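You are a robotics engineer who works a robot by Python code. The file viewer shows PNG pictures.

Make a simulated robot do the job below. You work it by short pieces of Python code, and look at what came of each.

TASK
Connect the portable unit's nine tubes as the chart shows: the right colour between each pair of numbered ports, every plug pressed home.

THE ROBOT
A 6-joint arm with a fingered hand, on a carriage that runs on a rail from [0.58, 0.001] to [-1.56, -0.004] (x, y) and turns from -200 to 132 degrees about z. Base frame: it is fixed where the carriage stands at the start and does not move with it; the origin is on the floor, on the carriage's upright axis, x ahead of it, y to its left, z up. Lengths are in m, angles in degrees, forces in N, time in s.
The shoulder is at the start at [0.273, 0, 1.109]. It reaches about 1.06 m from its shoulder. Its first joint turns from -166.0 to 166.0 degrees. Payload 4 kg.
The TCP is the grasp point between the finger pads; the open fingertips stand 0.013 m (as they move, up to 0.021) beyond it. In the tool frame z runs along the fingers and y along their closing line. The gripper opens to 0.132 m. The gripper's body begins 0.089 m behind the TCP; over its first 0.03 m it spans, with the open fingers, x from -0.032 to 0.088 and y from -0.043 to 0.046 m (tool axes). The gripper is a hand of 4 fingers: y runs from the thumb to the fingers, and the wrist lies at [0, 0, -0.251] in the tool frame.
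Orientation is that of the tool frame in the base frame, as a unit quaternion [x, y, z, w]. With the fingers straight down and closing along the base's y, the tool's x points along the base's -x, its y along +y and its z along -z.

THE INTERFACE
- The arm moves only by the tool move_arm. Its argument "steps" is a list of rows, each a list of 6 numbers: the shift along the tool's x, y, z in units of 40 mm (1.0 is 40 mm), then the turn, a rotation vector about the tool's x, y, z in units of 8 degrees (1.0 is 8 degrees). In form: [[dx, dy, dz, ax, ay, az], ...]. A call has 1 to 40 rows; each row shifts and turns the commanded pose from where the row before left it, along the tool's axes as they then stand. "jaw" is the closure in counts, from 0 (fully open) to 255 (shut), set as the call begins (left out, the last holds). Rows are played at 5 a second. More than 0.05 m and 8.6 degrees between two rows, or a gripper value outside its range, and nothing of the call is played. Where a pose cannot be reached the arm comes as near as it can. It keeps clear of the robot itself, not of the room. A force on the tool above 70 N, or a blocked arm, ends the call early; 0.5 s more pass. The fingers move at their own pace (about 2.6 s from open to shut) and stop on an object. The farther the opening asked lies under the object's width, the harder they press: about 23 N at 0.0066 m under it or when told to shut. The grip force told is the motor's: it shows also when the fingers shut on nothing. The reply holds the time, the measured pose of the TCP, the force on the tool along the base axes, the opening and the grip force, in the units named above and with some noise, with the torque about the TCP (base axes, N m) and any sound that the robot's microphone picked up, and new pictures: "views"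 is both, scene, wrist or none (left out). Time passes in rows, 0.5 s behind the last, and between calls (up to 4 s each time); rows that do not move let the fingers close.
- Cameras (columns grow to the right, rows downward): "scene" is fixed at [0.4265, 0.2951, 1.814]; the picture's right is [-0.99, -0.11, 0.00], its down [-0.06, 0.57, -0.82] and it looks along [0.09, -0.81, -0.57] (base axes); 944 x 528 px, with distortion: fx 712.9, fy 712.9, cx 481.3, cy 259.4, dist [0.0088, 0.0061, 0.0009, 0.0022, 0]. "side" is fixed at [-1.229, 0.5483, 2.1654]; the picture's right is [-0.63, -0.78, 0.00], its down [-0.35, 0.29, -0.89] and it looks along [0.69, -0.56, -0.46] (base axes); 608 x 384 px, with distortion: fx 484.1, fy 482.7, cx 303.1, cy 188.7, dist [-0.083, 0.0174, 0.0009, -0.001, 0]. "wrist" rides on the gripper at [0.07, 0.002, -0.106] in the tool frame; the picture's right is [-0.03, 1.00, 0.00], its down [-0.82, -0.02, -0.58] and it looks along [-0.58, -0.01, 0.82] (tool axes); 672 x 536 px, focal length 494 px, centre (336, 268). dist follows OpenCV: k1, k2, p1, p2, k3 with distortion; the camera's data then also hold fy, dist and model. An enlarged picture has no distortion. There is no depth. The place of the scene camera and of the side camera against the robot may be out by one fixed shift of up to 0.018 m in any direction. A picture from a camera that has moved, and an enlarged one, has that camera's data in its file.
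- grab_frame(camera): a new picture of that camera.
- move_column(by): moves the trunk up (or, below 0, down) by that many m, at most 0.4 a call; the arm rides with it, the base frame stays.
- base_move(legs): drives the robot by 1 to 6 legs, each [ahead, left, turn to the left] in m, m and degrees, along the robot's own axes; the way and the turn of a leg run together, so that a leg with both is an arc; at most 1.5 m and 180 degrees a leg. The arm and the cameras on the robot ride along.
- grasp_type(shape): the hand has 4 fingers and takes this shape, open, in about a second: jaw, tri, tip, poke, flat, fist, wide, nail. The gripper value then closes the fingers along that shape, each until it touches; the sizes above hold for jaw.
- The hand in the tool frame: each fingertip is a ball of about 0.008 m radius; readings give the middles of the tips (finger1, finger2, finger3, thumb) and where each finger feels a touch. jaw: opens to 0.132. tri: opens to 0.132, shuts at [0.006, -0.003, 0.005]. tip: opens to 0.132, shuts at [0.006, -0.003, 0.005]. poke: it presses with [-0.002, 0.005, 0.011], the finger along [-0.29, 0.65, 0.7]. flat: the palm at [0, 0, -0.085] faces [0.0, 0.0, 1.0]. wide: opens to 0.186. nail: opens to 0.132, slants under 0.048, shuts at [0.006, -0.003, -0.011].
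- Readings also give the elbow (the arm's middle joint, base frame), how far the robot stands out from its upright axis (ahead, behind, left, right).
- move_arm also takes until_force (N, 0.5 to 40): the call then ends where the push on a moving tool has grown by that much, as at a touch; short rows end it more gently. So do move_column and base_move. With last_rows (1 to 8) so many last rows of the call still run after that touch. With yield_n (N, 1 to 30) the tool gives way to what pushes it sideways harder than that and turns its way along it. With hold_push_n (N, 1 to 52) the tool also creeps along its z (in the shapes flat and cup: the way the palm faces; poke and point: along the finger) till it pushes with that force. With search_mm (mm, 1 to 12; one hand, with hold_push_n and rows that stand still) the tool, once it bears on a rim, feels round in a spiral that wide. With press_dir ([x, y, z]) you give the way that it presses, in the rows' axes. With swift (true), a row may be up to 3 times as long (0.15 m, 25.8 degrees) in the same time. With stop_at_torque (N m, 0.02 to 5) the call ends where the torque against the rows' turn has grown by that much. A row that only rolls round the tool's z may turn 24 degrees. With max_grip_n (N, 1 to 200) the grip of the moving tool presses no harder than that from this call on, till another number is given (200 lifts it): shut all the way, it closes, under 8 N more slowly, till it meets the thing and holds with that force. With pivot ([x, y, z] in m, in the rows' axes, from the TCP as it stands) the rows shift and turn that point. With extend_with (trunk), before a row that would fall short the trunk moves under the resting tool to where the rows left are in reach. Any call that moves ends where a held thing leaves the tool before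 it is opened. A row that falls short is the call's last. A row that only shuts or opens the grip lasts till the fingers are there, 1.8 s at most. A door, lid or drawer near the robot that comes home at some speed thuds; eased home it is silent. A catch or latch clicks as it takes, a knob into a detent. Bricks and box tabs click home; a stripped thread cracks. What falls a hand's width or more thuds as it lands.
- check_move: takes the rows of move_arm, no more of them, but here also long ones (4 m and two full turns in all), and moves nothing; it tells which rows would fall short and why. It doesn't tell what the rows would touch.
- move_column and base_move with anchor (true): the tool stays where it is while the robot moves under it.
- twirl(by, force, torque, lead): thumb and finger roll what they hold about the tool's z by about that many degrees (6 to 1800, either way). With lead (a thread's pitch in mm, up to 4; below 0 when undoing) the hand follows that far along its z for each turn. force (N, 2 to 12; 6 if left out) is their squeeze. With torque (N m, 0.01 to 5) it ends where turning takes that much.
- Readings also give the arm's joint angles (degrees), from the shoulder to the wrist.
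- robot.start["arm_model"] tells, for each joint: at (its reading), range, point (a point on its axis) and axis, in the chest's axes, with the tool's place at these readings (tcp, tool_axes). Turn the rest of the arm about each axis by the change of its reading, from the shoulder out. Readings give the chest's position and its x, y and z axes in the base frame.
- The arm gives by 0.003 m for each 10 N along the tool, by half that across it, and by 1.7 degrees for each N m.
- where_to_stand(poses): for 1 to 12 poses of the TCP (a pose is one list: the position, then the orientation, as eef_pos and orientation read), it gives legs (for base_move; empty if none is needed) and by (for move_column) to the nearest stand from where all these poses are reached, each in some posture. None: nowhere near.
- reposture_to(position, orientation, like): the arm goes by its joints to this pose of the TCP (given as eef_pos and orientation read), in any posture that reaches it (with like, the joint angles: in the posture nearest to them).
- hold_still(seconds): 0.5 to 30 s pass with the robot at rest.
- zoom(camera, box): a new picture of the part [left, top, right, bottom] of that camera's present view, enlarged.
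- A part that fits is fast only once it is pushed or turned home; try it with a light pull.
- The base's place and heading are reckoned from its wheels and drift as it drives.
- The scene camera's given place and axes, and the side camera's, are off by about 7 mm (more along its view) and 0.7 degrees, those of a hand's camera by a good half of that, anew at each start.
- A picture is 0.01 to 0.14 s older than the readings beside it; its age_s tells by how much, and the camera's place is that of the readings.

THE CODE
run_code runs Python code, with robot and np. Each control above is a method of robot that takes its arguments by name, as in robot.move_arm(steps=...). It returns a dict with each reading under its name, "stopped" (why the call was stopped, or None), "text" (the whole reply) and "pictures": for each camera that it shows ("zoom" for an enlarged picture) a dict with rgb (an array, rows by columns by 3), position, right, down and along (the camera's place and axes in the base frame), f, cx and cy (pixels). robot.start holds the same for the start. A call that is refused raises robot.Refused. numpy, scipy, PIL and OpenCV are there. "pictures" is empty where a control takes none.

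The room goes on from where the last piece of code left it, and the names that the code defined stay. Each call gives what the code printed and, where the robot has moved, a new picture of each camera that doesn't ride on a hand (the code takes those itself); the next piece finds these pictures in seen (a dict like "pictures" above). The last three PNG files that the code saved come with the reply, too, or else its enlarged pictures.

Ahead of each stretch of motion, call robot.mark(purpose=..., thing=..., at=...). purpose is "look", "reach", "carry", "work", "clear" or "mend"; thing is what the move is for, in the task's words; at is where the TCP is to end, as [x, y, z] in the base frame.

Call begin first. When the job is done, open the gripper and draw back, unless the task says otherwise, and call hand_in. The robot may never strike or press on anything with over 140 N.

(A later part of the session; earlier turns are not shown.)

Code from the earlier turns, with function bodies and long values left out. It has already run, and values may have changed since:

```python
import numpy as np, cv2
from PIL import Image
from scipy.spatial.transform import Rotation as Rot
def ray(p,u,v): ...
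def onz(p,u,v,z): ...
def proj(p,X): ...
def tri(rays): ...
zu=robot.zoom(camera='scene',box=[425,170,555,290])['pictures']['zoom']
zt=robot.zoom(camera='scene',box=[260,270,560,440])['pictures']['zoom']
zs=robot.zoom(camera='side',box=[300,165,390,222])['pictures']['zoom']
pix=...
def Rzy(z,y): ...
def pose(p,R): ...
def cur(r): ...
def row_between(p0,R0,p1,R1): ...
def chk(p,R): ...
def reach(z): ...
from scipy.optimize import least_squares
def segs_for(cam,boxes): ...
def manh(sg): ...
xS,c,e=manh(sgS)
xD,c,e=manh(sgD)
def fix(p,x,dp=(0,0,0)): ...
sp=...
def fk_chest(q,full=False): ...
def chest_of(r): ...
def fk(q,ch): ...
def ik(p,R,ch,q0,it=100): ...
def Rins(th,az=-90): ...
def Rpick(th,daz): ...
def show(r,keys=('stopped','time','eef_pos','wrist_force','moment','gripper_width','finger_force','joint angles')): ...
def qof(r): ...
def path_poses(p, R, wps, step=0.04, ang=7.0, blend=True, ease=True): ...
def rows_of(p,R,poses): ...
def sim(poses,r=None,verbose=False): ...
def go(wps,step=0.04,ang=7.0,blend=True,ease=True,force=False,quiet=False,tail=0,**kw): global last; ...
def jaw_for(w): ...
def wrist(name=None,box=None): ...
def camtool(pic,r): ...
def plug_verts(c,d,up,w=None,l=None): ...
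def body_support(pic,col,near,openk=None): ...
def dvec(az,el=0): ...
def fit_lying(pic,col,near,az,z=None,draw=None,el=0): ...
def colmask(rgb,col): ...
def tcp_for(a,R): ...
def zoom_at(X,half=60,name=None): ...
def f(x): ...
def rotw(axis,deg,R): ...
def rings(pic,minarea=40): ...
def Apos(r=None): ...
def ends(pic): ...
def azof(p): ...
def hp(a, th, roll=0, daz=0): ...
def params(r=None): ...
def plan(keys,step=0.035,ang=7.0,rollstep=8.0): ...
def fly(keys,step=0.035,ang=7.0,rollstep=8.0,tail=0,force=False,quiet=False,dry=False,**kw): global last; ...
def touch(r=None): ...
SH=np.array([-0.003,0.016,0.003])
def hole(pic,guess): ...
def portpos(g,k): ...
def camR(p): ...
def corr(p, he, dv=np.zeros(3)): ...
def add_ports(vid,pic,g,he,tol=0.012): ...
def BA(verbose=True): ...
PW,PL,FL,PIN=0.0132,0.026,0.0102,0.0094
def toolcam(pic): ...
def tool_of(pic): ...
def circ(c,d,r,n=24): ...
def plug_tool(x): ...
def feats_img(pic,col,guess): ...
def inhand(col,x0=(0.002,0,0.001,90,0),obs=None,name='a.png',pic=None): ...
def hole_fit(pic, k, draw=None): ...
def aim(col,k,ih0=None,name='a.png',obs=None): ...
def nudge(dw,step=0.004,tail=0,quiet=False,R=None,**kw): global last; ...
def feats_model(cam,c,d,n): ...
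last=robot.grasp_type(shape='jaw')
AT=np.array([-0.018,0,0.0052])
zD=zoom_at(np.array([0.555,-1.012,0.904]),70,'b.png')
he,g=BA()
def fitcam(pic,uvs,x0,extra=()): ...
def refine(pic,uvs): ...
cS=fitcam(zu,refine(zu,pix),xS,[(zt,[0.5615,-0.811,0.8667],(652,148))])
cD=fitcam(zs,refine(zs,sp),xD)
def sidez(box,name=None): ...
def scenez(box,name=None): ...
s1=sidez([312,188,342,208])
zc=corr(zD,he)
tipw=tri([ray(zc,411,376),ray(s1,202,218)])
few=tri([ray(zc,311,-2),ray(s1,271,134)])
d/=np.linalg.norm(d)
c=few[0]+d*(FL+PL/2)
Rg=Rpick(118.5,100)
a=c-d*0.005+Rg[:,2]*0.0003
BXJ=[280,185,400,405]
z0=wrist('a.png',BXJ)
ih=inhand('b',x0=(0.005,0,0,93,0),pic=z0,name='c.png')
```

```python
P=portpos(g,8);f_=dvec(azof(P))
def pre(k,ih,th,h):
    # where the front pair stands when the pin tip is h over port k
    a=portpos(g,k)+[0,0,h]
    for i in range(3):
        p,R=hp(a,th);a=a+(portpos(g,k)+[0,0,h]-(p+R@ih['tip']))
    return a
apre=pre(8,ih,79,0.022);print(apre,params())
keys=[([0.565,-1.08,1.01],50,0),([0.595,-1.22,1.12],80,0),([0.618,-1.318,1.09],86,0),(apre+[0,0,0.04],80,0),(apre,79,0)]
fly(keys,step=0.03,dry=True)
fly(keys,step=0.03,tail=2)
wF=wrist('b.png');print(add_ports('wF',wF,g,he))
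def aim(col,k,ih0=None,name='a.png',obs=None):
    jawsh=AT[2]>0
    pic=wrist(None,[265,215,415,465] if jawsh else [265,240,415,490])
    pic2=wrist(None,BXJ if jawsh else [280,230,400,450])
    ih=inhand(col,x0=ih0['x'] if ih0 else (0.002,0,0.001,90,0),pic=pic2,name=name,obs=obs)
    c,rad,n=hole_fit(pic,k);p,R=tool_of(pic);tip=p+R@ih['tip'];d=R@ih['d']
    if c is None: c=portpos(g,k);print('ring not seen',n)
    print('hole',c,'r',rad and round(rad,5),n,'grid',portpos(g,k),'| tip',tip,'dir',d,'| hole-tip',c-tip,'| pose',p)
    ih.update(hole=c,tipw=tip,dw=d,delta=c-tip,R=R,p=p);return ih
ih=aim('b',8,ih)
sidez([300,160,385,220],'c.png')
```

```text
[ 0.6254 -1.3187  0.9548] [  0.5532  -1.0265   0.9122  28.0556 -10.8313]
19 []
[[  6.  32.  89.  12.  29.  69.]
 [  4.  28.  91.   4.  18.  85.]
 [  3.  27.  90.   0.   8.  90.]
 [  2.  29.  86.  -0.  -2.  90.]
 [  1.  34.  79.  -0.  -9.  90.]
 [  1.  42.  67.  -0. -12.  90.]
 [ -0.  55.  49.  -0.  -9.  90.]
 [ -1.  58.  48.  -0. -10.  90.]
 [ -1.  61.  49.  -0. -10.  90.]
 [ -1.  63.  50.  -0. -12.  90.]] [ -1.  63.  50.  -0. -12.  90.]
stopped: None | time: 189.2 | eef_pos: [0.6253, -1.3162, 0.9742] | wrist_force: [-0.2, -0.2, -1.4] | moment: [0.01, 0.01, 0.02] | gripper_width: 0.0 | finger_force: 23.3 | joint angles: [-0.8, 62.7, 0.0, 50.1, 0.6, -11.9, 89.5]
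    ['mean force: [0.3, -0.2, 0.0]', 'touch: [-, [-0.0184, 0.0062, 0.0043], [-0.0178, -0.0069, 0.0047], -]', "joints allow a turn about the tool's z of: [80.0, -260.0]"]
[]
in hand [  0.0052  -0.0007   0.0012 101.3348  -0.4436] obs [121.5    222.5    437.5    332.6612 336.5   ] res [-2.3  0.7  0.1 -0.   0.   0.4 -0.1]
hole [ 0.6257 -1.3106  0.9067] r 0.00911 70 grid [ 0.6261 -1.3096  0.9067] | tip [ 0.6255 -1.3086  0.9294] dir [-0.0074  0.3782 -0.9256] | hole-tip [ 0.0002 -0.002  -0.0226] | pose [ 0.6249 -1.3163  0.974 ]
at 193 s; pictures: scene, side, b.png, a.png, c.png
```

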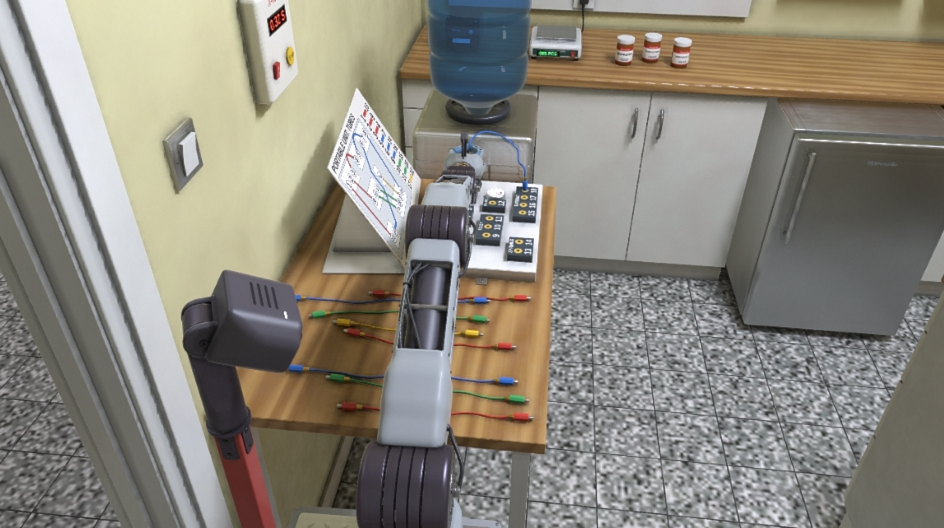

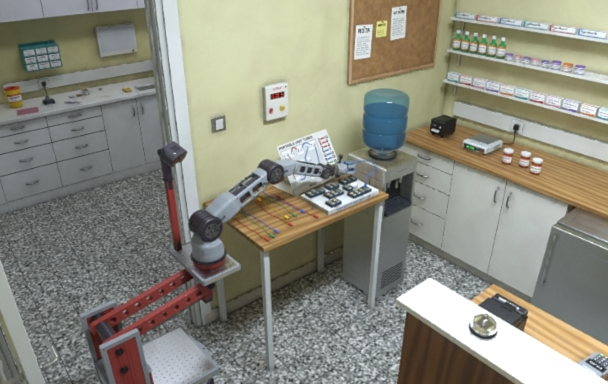

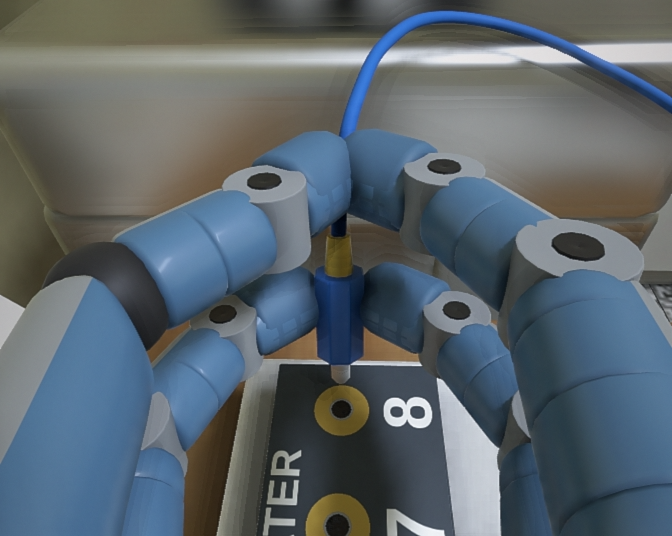

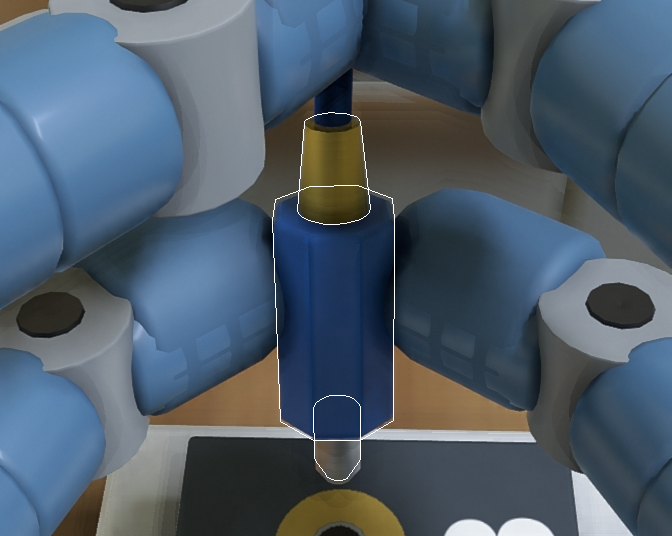

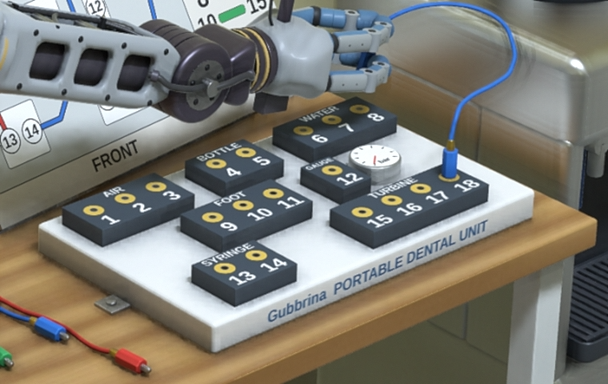

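```python
robot.mark(purpose='work',thing='blue plug into port 8',at=[0.625,-1.312,0.935])
nudge(ih['delta']+[0,0,0.005],step=0.008,tail=2)
ih=aim('b',8,ih,name='b.png')
dl=ih['delta']
if np.hypot(dl[0],dl[1])>0.0006: nudge([dl[0],dl[1],dl[2]+0.003],quiet=True);dz=-0.003
else: dz=dl[2]
nudge([0,0,dz-0.006],step=0.0012,until_force=2.5)
ih=aim('b',8,ih)
```

```text
stopped: None | time: 194.5 | eef_pos: [0.627, -1.3181, 0.9572] | wrist_force: [0.7, -0.4, -0.4] | moment: [0.04, -0.03, -0.01] | gripper_width: 0.0 | finger_force: 23.3 | joint angles: [-0.8, 64.2, 0.0, 49.7, 0.6, -13.0, 89.5]
    ['mean force: [0.02, -0.03, 0.01]', 'touch: [-, [-0.018, 0.0056, 0.0043], [-0.0184, -0.0058, 0.005], -]', "joints allow a turn about the tool's z of: [80.0, -260.0]"]
in hand [  0.0053  -0.0007   0.0012 101.962   -0.5037] obs [121.5    222.5    438.5    332.9814 336.5   ] res [-2.2  0.7  0.2 -0.   0.   0.4 -0.1]
hole [ 0.6258 -1.3109  0.9067] r 0.00909 60 grid [ 0.6261 -1.3096  0.9067] | tip [ 0.6258 -1.3107  0.9122] dir [-0.0073  0.3874 -0.9219] | hole-tip [-0.0001 -0.0002 -0.0055] | pose [ 0.6252 -1.3187  0.9568]
stopped: stopped in row 10: the force on the tool changed by as much as was asked; the commanded pose now lies on the row's line, as far along as the tool got | time: 199.5 | eef_pos: [0.6263, -1.3176, 0.948] | wrist_force: [0.4, -0.8, 1.1] | moment: [-0.06, -0.04, -0.01] | gripper_width: 0.0 | finger_force: 23.0 | joint angles: [-0.8, 65.0, 0.0, 49.6, 0.6, -13.7, 89.5]
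    ['touch: [-, [-0.0175, 0.0061, 0.0041], [-0.0182, -0.007, 0.0046], -]', "joints allow a turn about the tool's z of: [80.0, -260.0]", "stopped in row 10: the force on the tool changed by as much as was asked; the commanded pose now lies on the row's line, as far along as the tool got"]
in hand [ 0.0052 -0.0008  0.0011 99.7165 -0.7817] obs [121.5   223.5   435.5   332.727 335.   ] res [-2.2  0.8  0.1 -0.   0.   0.4 -0.2]
hole [ 0.6264 -1.3114  0.9067] r 0.00917 47 grid [ 0.6261 -1.3096  0.9067] | tip [ 0.6267 -1.3123  0.9035] dir [ 0.0006  0.3501 -0.9367] | hole-tip [-0.0003  0.0009  0.0033] | pose [ 0.6258 -1.3191  0.9483]
at 199 s; pictures: scene, side, b.png, a.png
```

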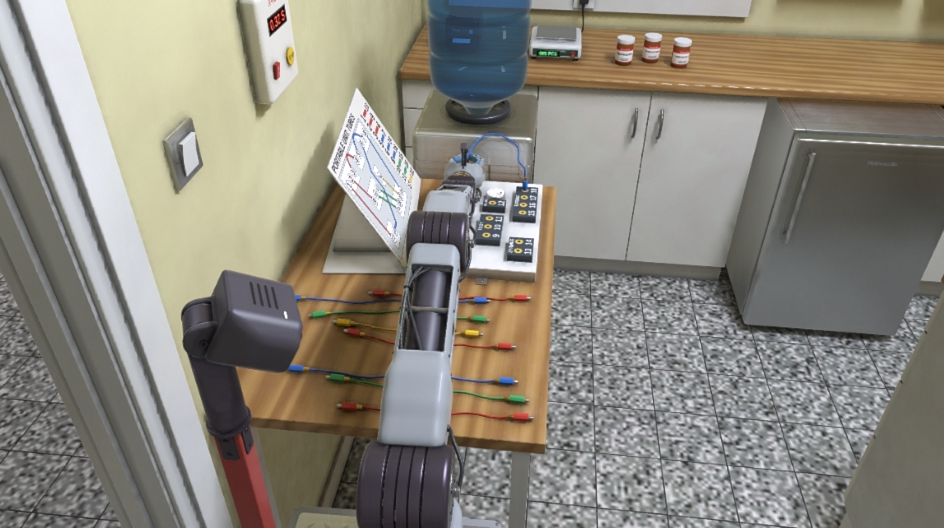

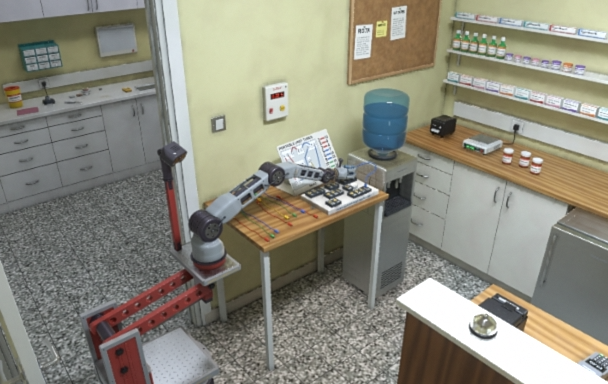

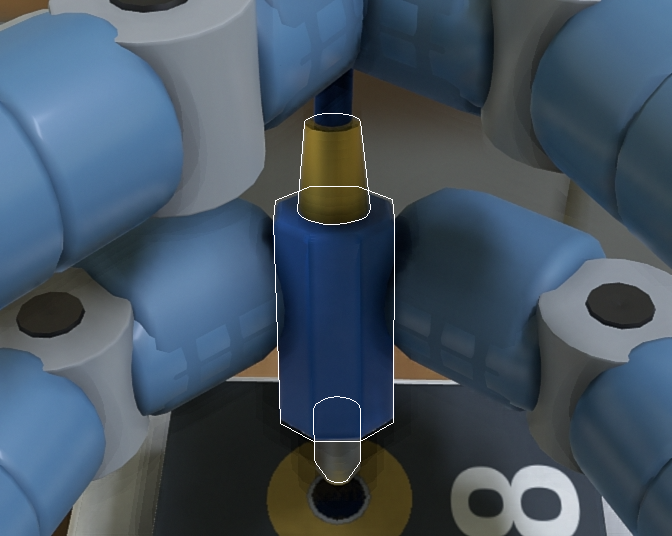

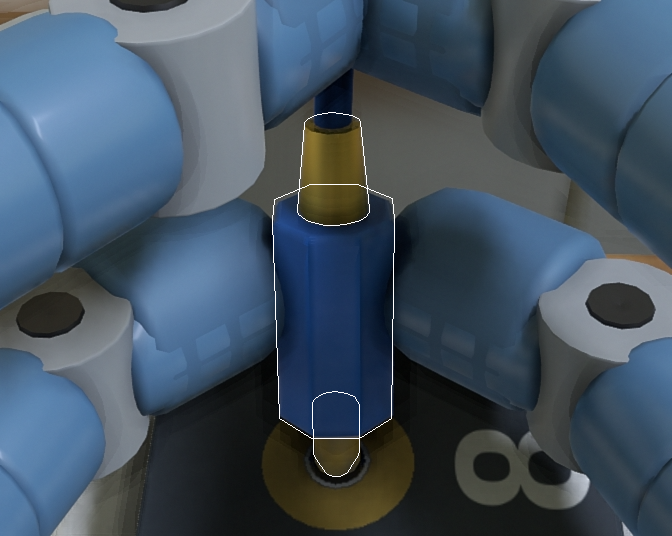

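```python
def shiftA(dw,dth=0,n=6,tail=0,quiet=False,**kw):
    # shift the front pair by dw (base axes) and pitch the hand by dth about it; relative to the commanded pose
    global last
    p,R=cur(last);a=p+R@AT;poses=[]
    for i in range(1,n+1):
        Ri=R@Rot.from_euler('y',dth*i/n,degrees=True).as_matrix();poses.append((tcp_for(a+np.array(dw)*i/n,Ri),Ri))
    last=robot.move_arm(steps=rows_of(p,R,poses)+[[0]*6]*tail,**kw)
    if not quiet: show(last)
    return last
print(Rins(79).T@Rins(76), Rot.from_matrix(Rins(79).T@Rins(76)).as_rotvec())
last=robot.move_arm(steps=[[0]*6]*2,jaw=243);show(last)
if last['stopped']: print('(stop)')
L=PL/2+PIN+ih['x'][0];dw=ih['dw']
back=np.array([dw[0],dw[1],0])*L
shiftA(back+[0,0,L*(1+dw[2])-0.0012],dth=-3,n=7,tail=2);print(last['fingertips'])
ih=aim('b',8,dict(x=np.array([0.004,-0.0007,0.001,78,0])))
```

```text
[[ 0.9986 -0.     -0.0523]
 [ 0.      1.      0.    ]
 [ 0.0523 -0.      0.9986]] [-0.     -0.0524  0.    ]
stopped: None | time: 200.8 | eef_pos: [0.6259, -1.3178, 0.9475] | wrist_force: [0.2, -0.3, 0.8] | moment: [-0.03, 0.0, 0.0] | gripper_width: 0.0058 | finger_force: 0.0 | joint angles: [-0.8, 64.7, 0.0, 50.0, 0.6, -13.8, 89.5]
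    ['mean force: [0.33, -0.04, 1.16]', 'touch: [-, [-0.0179, 0.0049, 0.0064], [-0.0178, -0.0065, 0.0057], -]', "joints allow a turn about the tool's z of: [80.0, -260.0]"]
stopped: None | time: 202.7 | eef_pos: [0.6269, -1.3094, 0.9477] | wrist_force: [-0.8, -0.4, 2.1] | moment: [-0.04, 0.01, -0.01] | gripper_width: 0.0059 | finger_force: 0.0 | joint angles: [-0.9, 62.8, 0.0, 51.9, 0.8, -10.7, 89.3]
    ['mean force: [0.31, -0.58, 1.39]', 'touch: [-, [-0.0191, 0.0074, 0.0051], [-0.0184, -0.0057, 0.0054], -]', "joints allow a turn about the tool's z of: [80.0, -260.0]"]
[[0.0181, 0.0111, 0.0053], [-0.0177, 0.0115, 0.0059], [-0.0185, -0.0102, 0.005], [0.018, -0.0114, 0.0054]]
in hand [ 0.0029 -0.0004  0.0011 75.0149 -0.1301] obs [138.5    236.5    390.5    334.2183 339.5   ] res [-2.4  2.2 -0.1 -0.   0.   0.4 -0. ]
hole [ 0.6258 -1.3095  0.9067] r 0.0091 43 grid [ 0.6261 -1.3096  0.9067] | tip [ 0.6262 -1.311   0.9037] dir [ 0.0027 -0.0157 -0.9998] | hole-tip [-0.0004  0.0015  0.003 ] | pose [ 0.6256 -1.3089  0.9478]
at 203 s; pictures: scene, side, a.png
```

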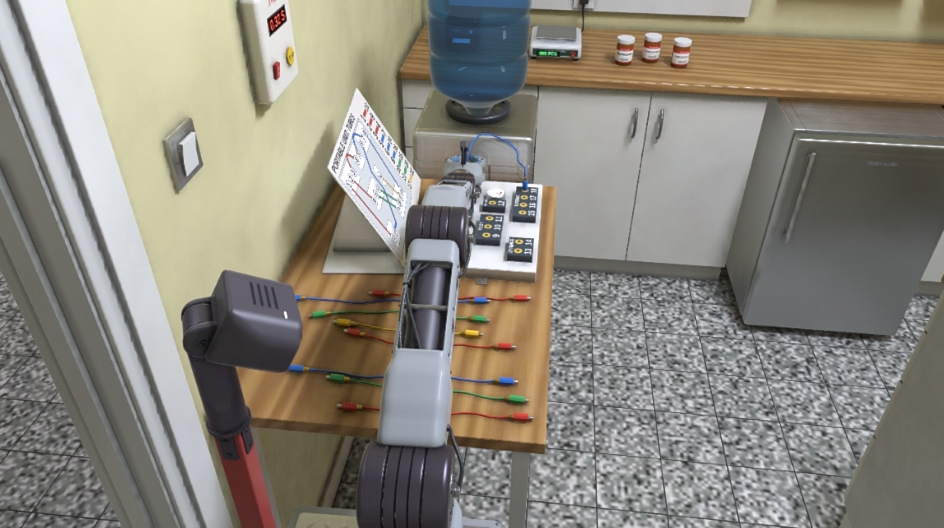

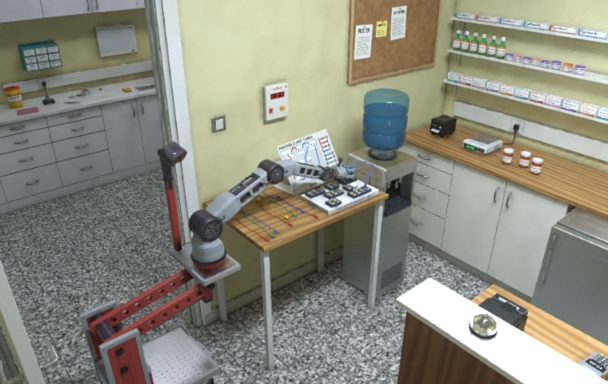

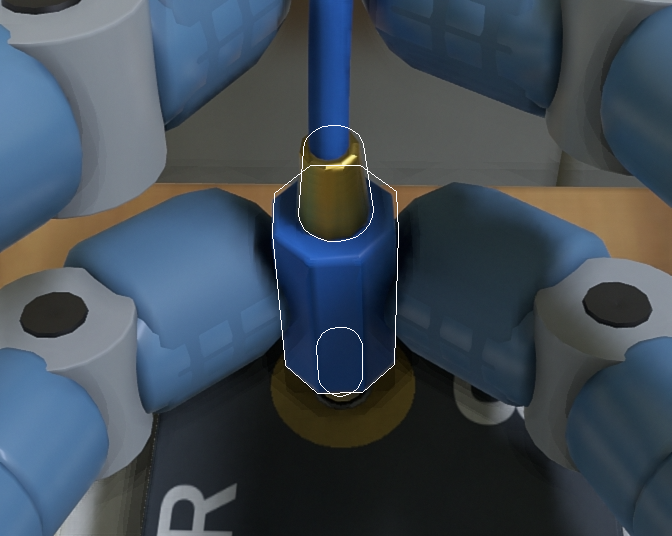

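```python
def heard(r=None): return [l for l in (r or last)['text'].split('\n') if l.startswith('heard')]
last=robot.move_arm(steps=[[0]*6]*3,jaw=255);show(last);print(last['fingertips'])
z0=wrist(None,BXJ);zs0=last['eef_pos'][2]
nudge([0,0,-0.016],step=0.0016,tail=2,until_force=20)
z1_=wrist(None,BXJ)
Image.fromarray(np.concatenate([q['rgb'][:,100:570] for q in(z0,z1_)],1)).save('a.png')
print(tool_of(z0)[0],tool_of(z1_)[0])
```

```text
stopped: None | time: 204.0 | eef_pos: [0.627, -1.3093, 0.9474] | wrist_force: [0.3, -0.1, 0.9] | moment: [0.01, 0.02, 0.02] | gripper_width: 0.0009 | finger_force: 23.2 | joint angles: [-0.9, 62.8, 0.0, 51.9, 0.8, -10.6, 89.3]
    ['mean force: [0.27, -0.41, 0.77]', 'touch: [-, [-0.0176, 0.0069, 0.0047], [-0.0174, -0.0063, 0.0053], -]', "joints allow a turn about the tool's z of: [80.0, -260.0]"]
[[0.018, 0.0045, 0.0038], [-0.0185, 0.0113, 0.0047], [-0.0185, -0.0102, 0.0052], [0.0182, -0.0038, 0.0036]]
stopped: None | time: 206.6 | eef_pos: [0.6265, -1.3087, 0.9398] | wrist_force: [0.6, 0.4, 10.6] | moment: [0.04, 0.03, 0.02] | gripper_width: 0.0009 | finger_force: 22.8 | joint angles: [-0.9, 63.5, 0.0, 52.1, 0.6, -12.1, 89.6]
    ['mean force: [0.62, 0.37, 10.61]', 'touch: [-, [-0.0174, 0.0075, 0.0045], [-0.0181, -0.0059, 0.0048], -]', "joints allow a turn about the tool's z of: [80.0, -260.0]", 'heard: snap']
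[ 0.6258 -1.3088  0.9475] [ 0.6254 -1.3096  0.9393]
at 207 s; pictures: scene, side, a.png
```

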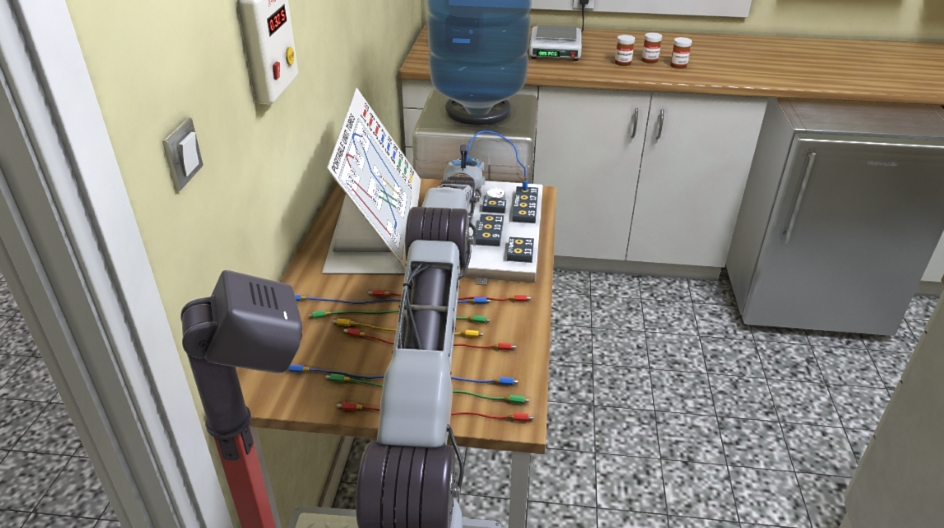

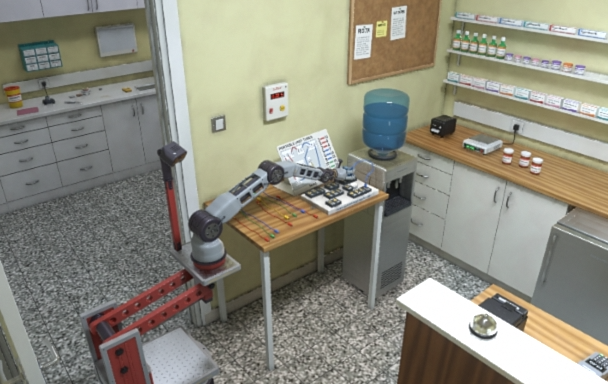

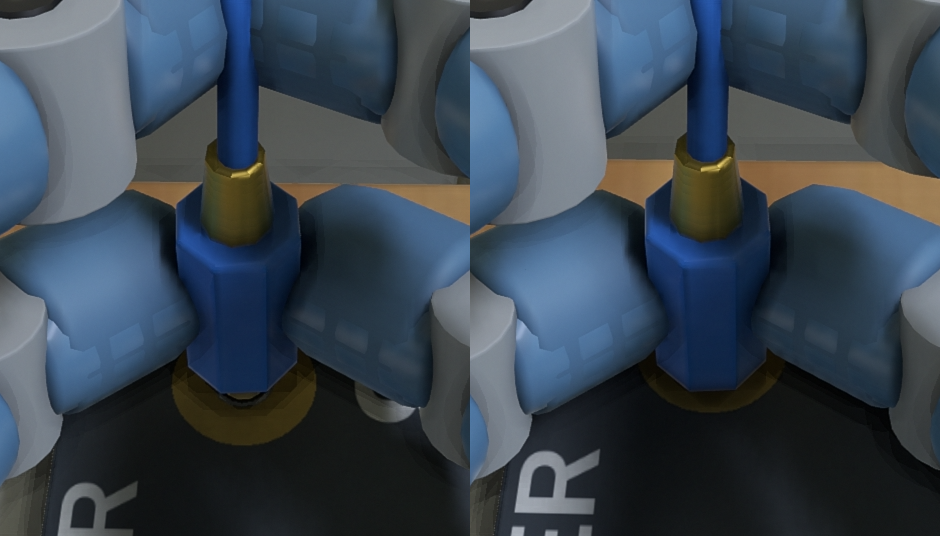

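```python
def pull_release(k,col):
    global last
    Fz=last['mean force'][2];z_in=tool_of(wrist())[0][2]
    nudge([0,0,Fz/1300+0.0022],step=0.004,tail=3)
    z_out=tool_of(wrist())[0][2];F=last['mean force'][2]
    print('pull',F,'rose',round(z_out-z_in,4))
    return F<-1.0
ok=pull_release(8,'b')
if ok:
    robot.mark(purpose='clear',thing='blue plug in port 8',at=[0.62,-1.25,1.0])
    last=robot.move_arm(steps=[[0]*6],jaw=jaw_for(0.026))
    a=Apos()
    fly([(a-f_*0.028+[0,0,0.010],76,0),(a-f_*0.06+[0,0,0.06],70,0)],step=0.02,tail=1)
    wG=wrist('a.png');print(add_ports('wG',wG,g,he))
    sidez([300,155,390,220],'c.png')
```

```text
stopped: None | time: 207.9 | eef_pos: [0.6267, -1.3101, 0.9412] | wrist_force: [2.0, -0.8, 0.7] | moment: [-0.01, -0.06, 0.0] | gripper_width: 0.0009 | finger_force: 22.8 | joint angles: [-0.8, 63.3, 0.0, 52.0, 0.4, -11.1, 89.8]
    ['mean force: [1.27, -0.08, 0.23]', 'touch: [-, [-0.0184, 0.0073, 0.0051], [-0.0184, -0.0061, 0.0055], -]', "joints allow a turn about the tool's z of: [80.0, -260.0]"]
pull 0.23 rose 0.0026
at 208 s; pictures: scene, side
```

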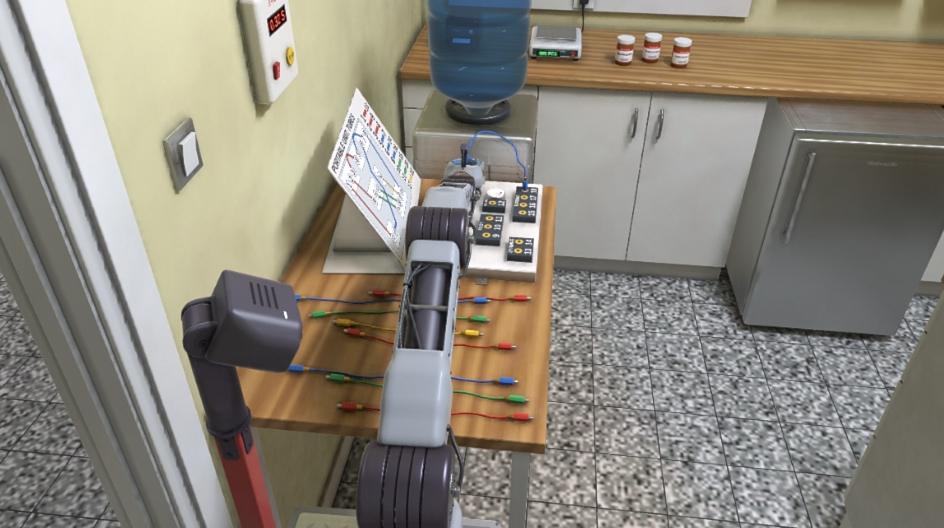

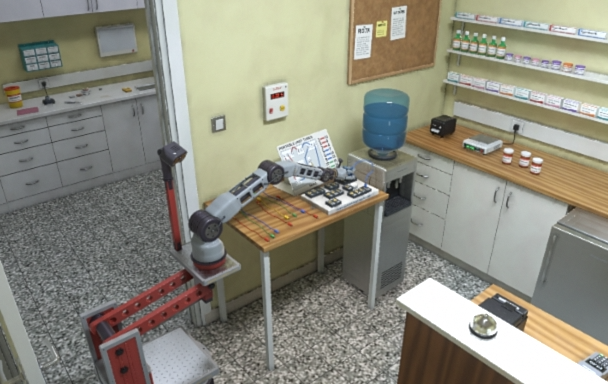

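```python
z2_=wrist(None,BXJ)
nudge([0,0,0.0025],step=0.0025,tail=3)
z3_=wrist(None,BXJ)
Image.fromarray(np.concatenate([q['rgb'][:,180:500] for q in(z1_,z2_,z3_)],1)).save('a.png')
print(tool_of(z2_)[0],tool_of(z3_)[0])
```

```text
stopped: None | time: 208.9 | eef_pos: [0.6263, -1.3112, 0.9435] | wrist_force: [1.2, 0.7, -3.9] | moment: [0.04, -0.05, 0.03] | gripper_width: 0.0009 | finger_force: 23.3 | joint angles: [-0.9, 63.2, 0.0, 51.9, 0.5, -10.9, 89.7]
    ['mean force: [1.43, 0.96, -3.27]', 'touch: [-, [-0.018, 0.0073, 0.0052], [-0.0178, -0.0059, 0.0044], -]', "joints allow a turn about the tool's z of: [80.0, -260.0]"]
[ 0.6254 -1.3103  0.9419] [ 0.6256 -1.31    0.9419]
at 209 s; pictures: scene, side, a.png
```

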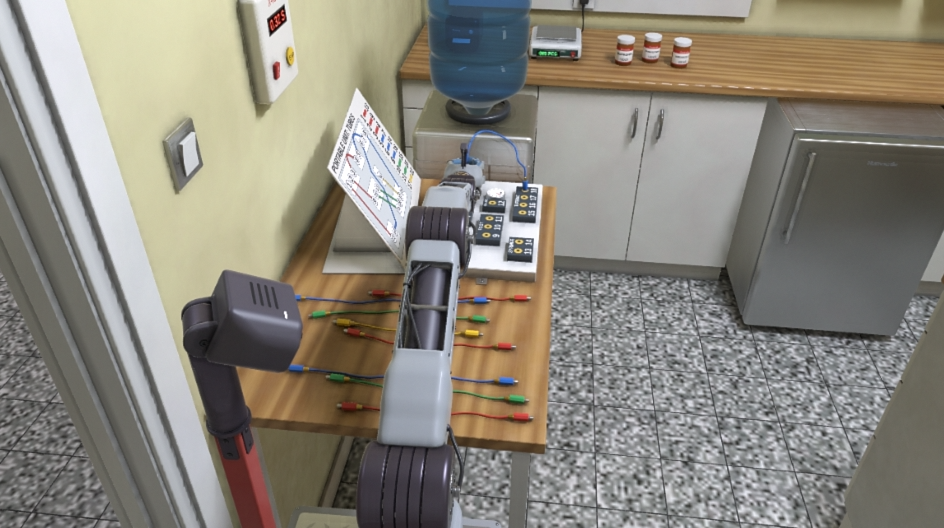

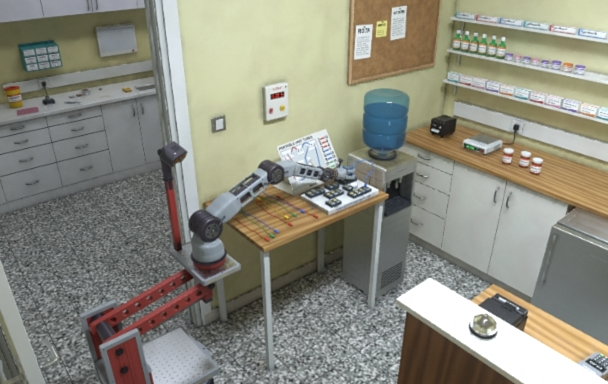

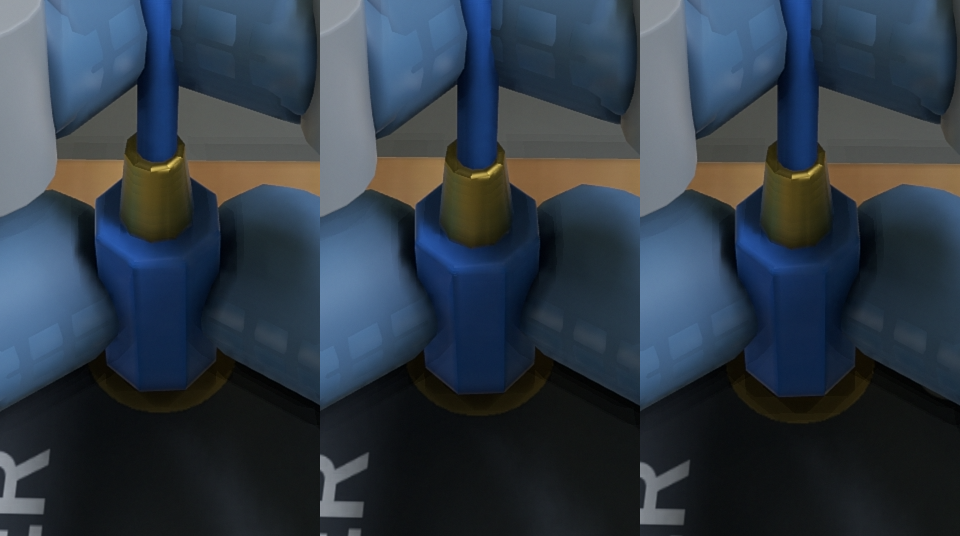

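```python
nudge([0,0,-0.013],step=0.004,tail=1)
z4_=wrist(None,BXJ)
nudge([0,0,0.0098],step=0.005,tail=1)
robot.mark(purpose='clear',thing='blue plug in port 8',at=[0.62,-1.25,1.0])
last=robot.move_arm(steps=[[0]*6],jaw=jaw_for(0.026))
z5_=wrist(None,BXJ)
Image.fromarray(np.concatenate([q['rgb'][:,180:500] for q in(z4_,z5_)],1)).save('b.png')
a=Apos()
fly([(a-f_*0.028+[0,0,0.010],76,0),(a-f_*0.05+[0,0,0.06],72,0)],step=0.02,tail=1)
wG=wrist();print(add_ports('wG',wG,g,he))
zc8=zoom_at(portpos(g,8)+[0,0,0.015],60,'a.png')
sidez([300,155,390,220],'c.png')
```

```text
stopped: None | time: 210.0 | eef_pos: [0.6261, -1.3099, 0.9411] | wrist_force: [1.6, 1.6, 8.3] | moment: [0.06, 0.0, -0.02] | gripper_width: 0.0009 | finger_force: 22.7 | joint angles: [-0.9, 63.5, 0.0, 52.0, 0.6, -11.9, 89.6]
    ['touch: [-, [-0.0173, 0.0066, 0.0055], [-0.0183, -0.0058, 0.0053], -]', "joints allow a turn about the tool's z of: [80.0, -260.0]"]
stopped: None | time: 210.6 | eef_pos: [0.6261, -1.3099, 0.9416] | wrist_force: [1.8, -0.5, 0.8] | moment: [0.02, -0.01, -0.03] | gripper_width: 0.0009 | finger_force: 23.7 | joint angles: [-0.9, 63.3, 0.0, 51.9, 0.6, -11.1, 89.6]
    ['touch: [-, [-0.0179, 0.0071, 0.0039], [-0.0175, -0.0058, 0.0047], -]', "joints allow a turn about the tool's z of: [80.0, -260.0]"]
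stopped: None | time: 213.6 | eef_pos: [0.6243, -1.2611, 1.0029] | wrist_force: [-0.6, -0.6, 0.4] | moment: [-0.03, 0.0, 0.0] | gripper_width: 0.0266 | finger_force: 0.1 | joint angles: [-0.8, 50.9, 0.0, 65.4, 0.3, -8.5, 89.8]
    ["joints allow a turn about the tool's z of: [80.0, -270.0]"]
[6, 7]
at 214 s; pictures: scene, side, b.png, a.png, c.png
```

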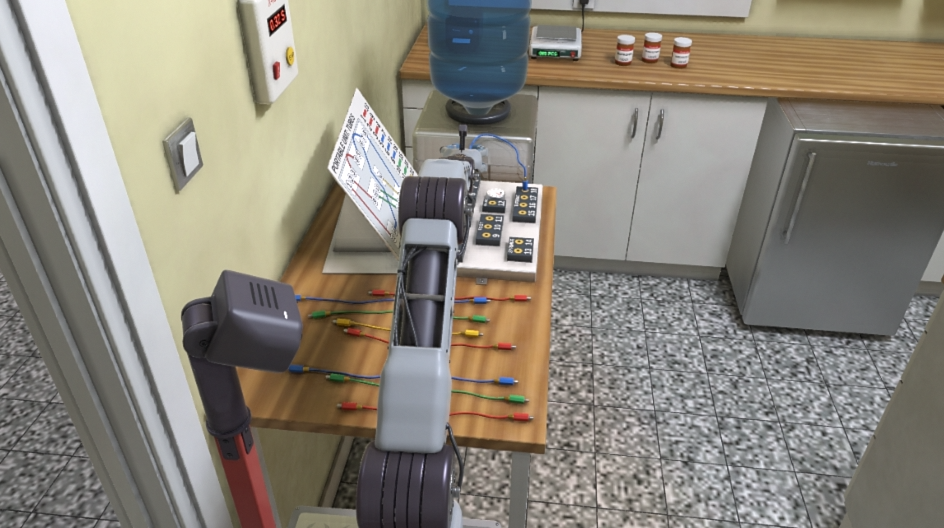

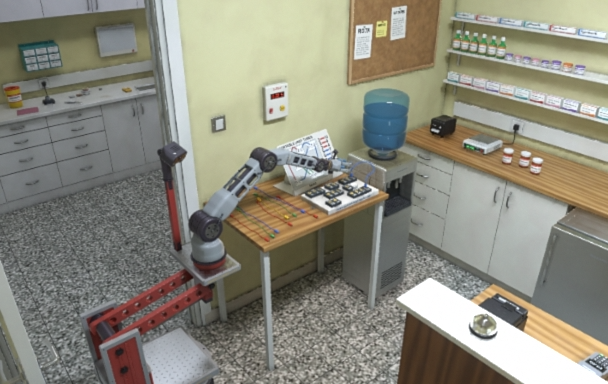

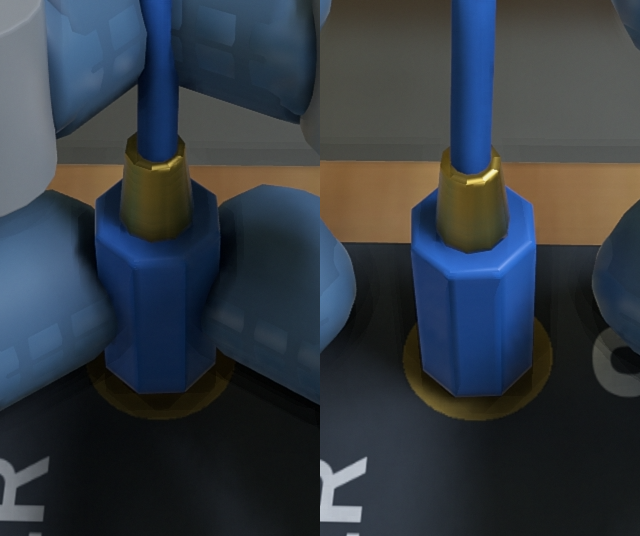

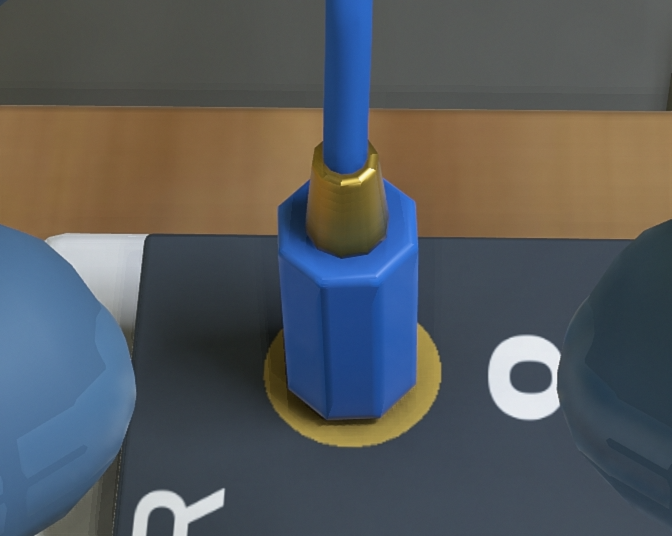

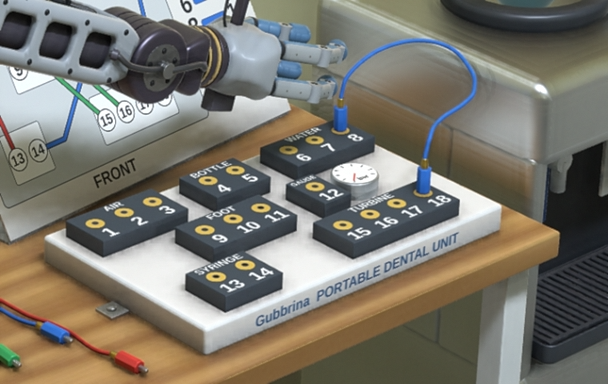

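```python
he,g=BA()
ZT=0.8597;ZP=ZT+0.0066
def roll_for(a,az):
    R=Rpick(90,az);p=tcp_for(a,R);return ((azof(p)-(az-180))+180)%360-180
def set_shape(s):
    global last,AT
    last=robot.grasp_type(shape=s);AT=np.array([-0.018,0,-0.0105 if s=='nail' else 0.0052])
robot.mark(purpose='reach',thing='yellow tube plug',at=[0.571,-0.768,0.858])
set_shape('nail')
a=np.array([0.574,-0.768,0.905]);ro=roll_for(a,171);print(ro)
fly([([0.605,-1.05,1.03],38,-30),(a+[0,-0.03,0.04],5,ro+6),(a,0.5,ro)],step=0.045,jaw=jaw_for(0.016),tail=1)
wH=wrist('a.png');zH=zoom_at(np.array([0.549,-0.764,ZP]),70,'b.png');print(params())
```

```text
he [-0.0004 -0.0011  0.0072] [ 0.1218 -0.1672 -0.0495] +- [0.0016 0.001  0.001 ] [0.1467 0.1297 0.1243]
grid [ 0.6256 -0.9857  0.9068  0.002   0.076   0.036 ] +- [0.0014 0.001  0.0013 0.0021 0.0002 0.0001] rms 0.49962438899393985
-79.76174539829637
stopped: None | time: 218.2 | eef_pos: [0.5912, -0.7713, 0.894] | wrist_force: [-0.3, 0.9, -0.4] | moment: [-0.02, 0.02, -0.02] | gripper_width: 0.0155 | finger_force: 0.2 | joint angles: [0.4, 15.4, 0.0, 117.2, -0.2, 46.9, 10.3]
    ["joints allow a turn about the tool's z of: [160.0, -180.0]"]
[  0.5735  -0.7684   0.9046   0.548  -80.0041]
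at 218 s; pictures: scene, side, a.png, b.png
```

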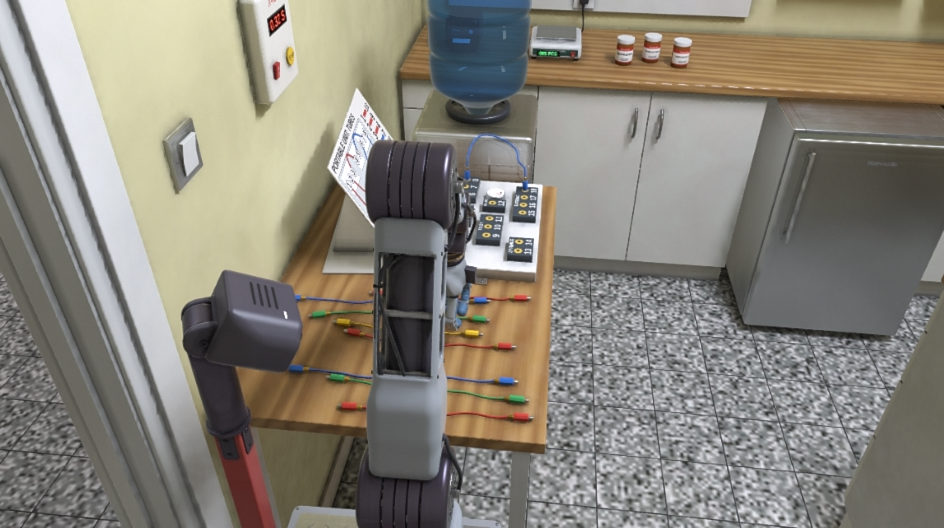

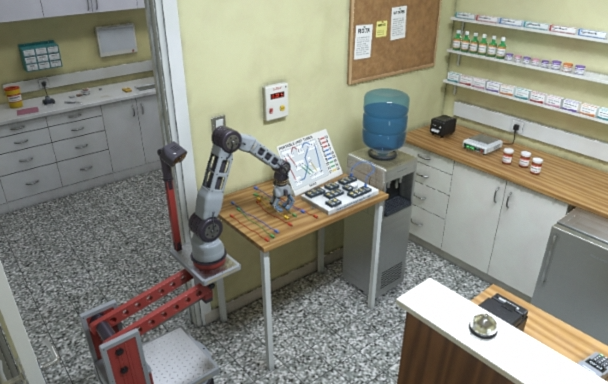

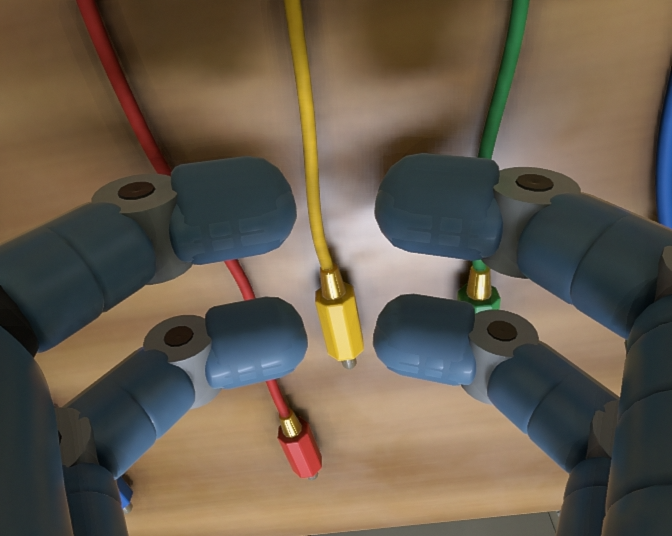

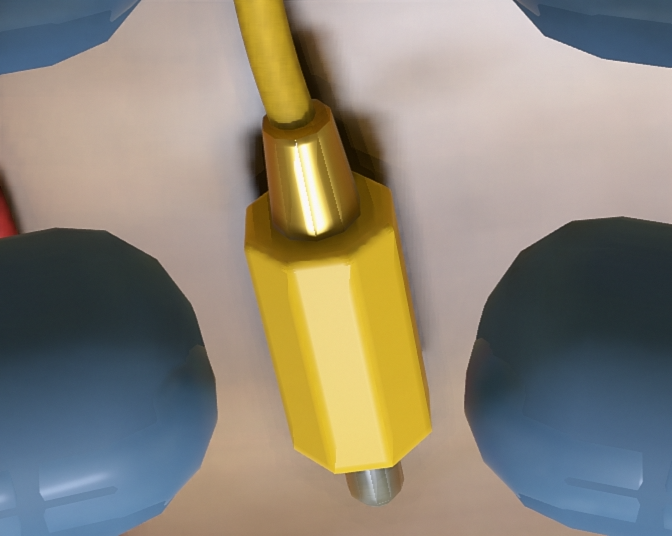

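```python
def lying(pic,fe,pin,z=None):
    z=z or ZP;cam=corr(pic,he);a=onz(cam,*fe,z);b=onz(cam,*pin,z);d=b-a;L=np.linalg.norm(d);d/=L
    c=(a+d*(FL+PL/2)+b-d*(PL/2+PIN-0.0027))/2;az=np.degrees(np.arctan2(d[1],d[0]))%360
    print('plug',c,'az',round(az,1),'len',round(L,4),'(0.043)');return c,az
c,az=lying(zH,(297,120),(375,478))
cam=corr(wH,he)
print('top',onz(corr(zH,he),320,263,ZT+0.0132),onz(corr(zH,he),363,468,ZT+0.0132))
print('y tube',[onz(cam,u,v,ZT+0.003) for u,v in((318,230),(311,160),(303,80))])
print('r tube',[onz(cam,u,v,ZT+0.002) for u,v in((274,385),(245,290),(160,170),(120,85))])
print('g ferrule end, tube',onz(cam,480,268,ZP),[onz(cam,u,v,ZT+0.003) for u,v in((486,155),(505,80))])
```

```text
plug [ 0.5454 -0.7629  0.8663] az 179.1 len 0.0426 (0.043)
top [ 0.5584 -0.7632  0.8729] [ 0.5341 -0.7627  0.8729]
y tube [array([ 0.5808, -0.7622,  0.8627]), array([ 0.6036, -0.7649,  0.8627]), array([ 0.6252, -0.7674,  0.8627])]
r tube [array([ 0.5141, -0.7307,  0.8617]), array([ 0.5617, -0.733 ,  0.8617]), array([ 0.6082, -0.7216,  0.8617]), array([ 0.6324, -0.7205,  0.8617])]
g ferrule end, tube [ 0.5597 -0.8103  0.8663] [array([ 0.596 , -0.8134,  0.8627]), array([ 0.6157, -0.8184,  0.8627])]
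at 218 s; pictures: none, as the robot has not moved
```

```python
BXN=[280,230,400,450]
Rg=Rpick(90.5,183);a=c-dvec(az)*0.0055
al=a-dvec(az)*0.011
go([(tcp_for([al[0],al[1],0.876],Rg),Rg)],step=0.015,quiet=True,jaw=jaw_for(0.015))
go([(tcp_for([al[0],al[1],0.862],Rg),Rg)],step=0.002,ease=False,until_force=4);print(Apos())
nudge(dvec(az)*0.011,step=0.004,tail=1);print(Apos(),last['fingertips'])
wI=wrist('a.png');z0=wrist('b.png',BXN)
```

```text
stopped: stopped in row 7: the force on the tool changed by as much as was asked; the commanded pose now lies on the row's line, as far along as the tool got | time: 221.1 | eef_pos: [0.5798, -0.762, 0.8575] | wrist_force: [-0.5, -0.5, 1.2] | moment: [0.04, 0.02, -0.03] | gripper_width: 0.0155 | finger_force: 0.0 | joint angles: [2.4, 18.0, 0.0, 120.2, 1.0, 41.9, -4.3]
    ['touch: [-, [-0.0185, 0.0147, -0.0033], -, -]', "joints allow a turn about the tool's z of: [170.0, -160.0]", "stopped in row 7: the force on the tool changed by as much as was asked; the commanded pose now lies on the row's line, as far along as the tool got"]
[ 0.5617 -0.7629  0.8678]
stopped: None | time: 222.2 | eef_pos: [0.5686, -0.7607, 0.8577] | wrist_force: [-0.2, -0.6, 0.9] | moment: [0.03, -0.02, 0.0] | gripper_width: 0.0155 | finger_force: 0.1 | joint angles: [3.8, 18.0, 0.0, 120.3, 1.1, 41.9, -5.7]
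    ["joints allow a turn about the tool's z of: [170.0, -160.0]"]
[ 0.5505 -0.7616  0.868 ] [[0.0176, 0.0162, -0.0112], [-0.0183, 0.0163, -0.0112], [-0.0186, -0.0146, -0.0108], [0.0186, -0.0159, -0.0114]]
at 222 s; pictures: scene, side, a.png, b.png
```

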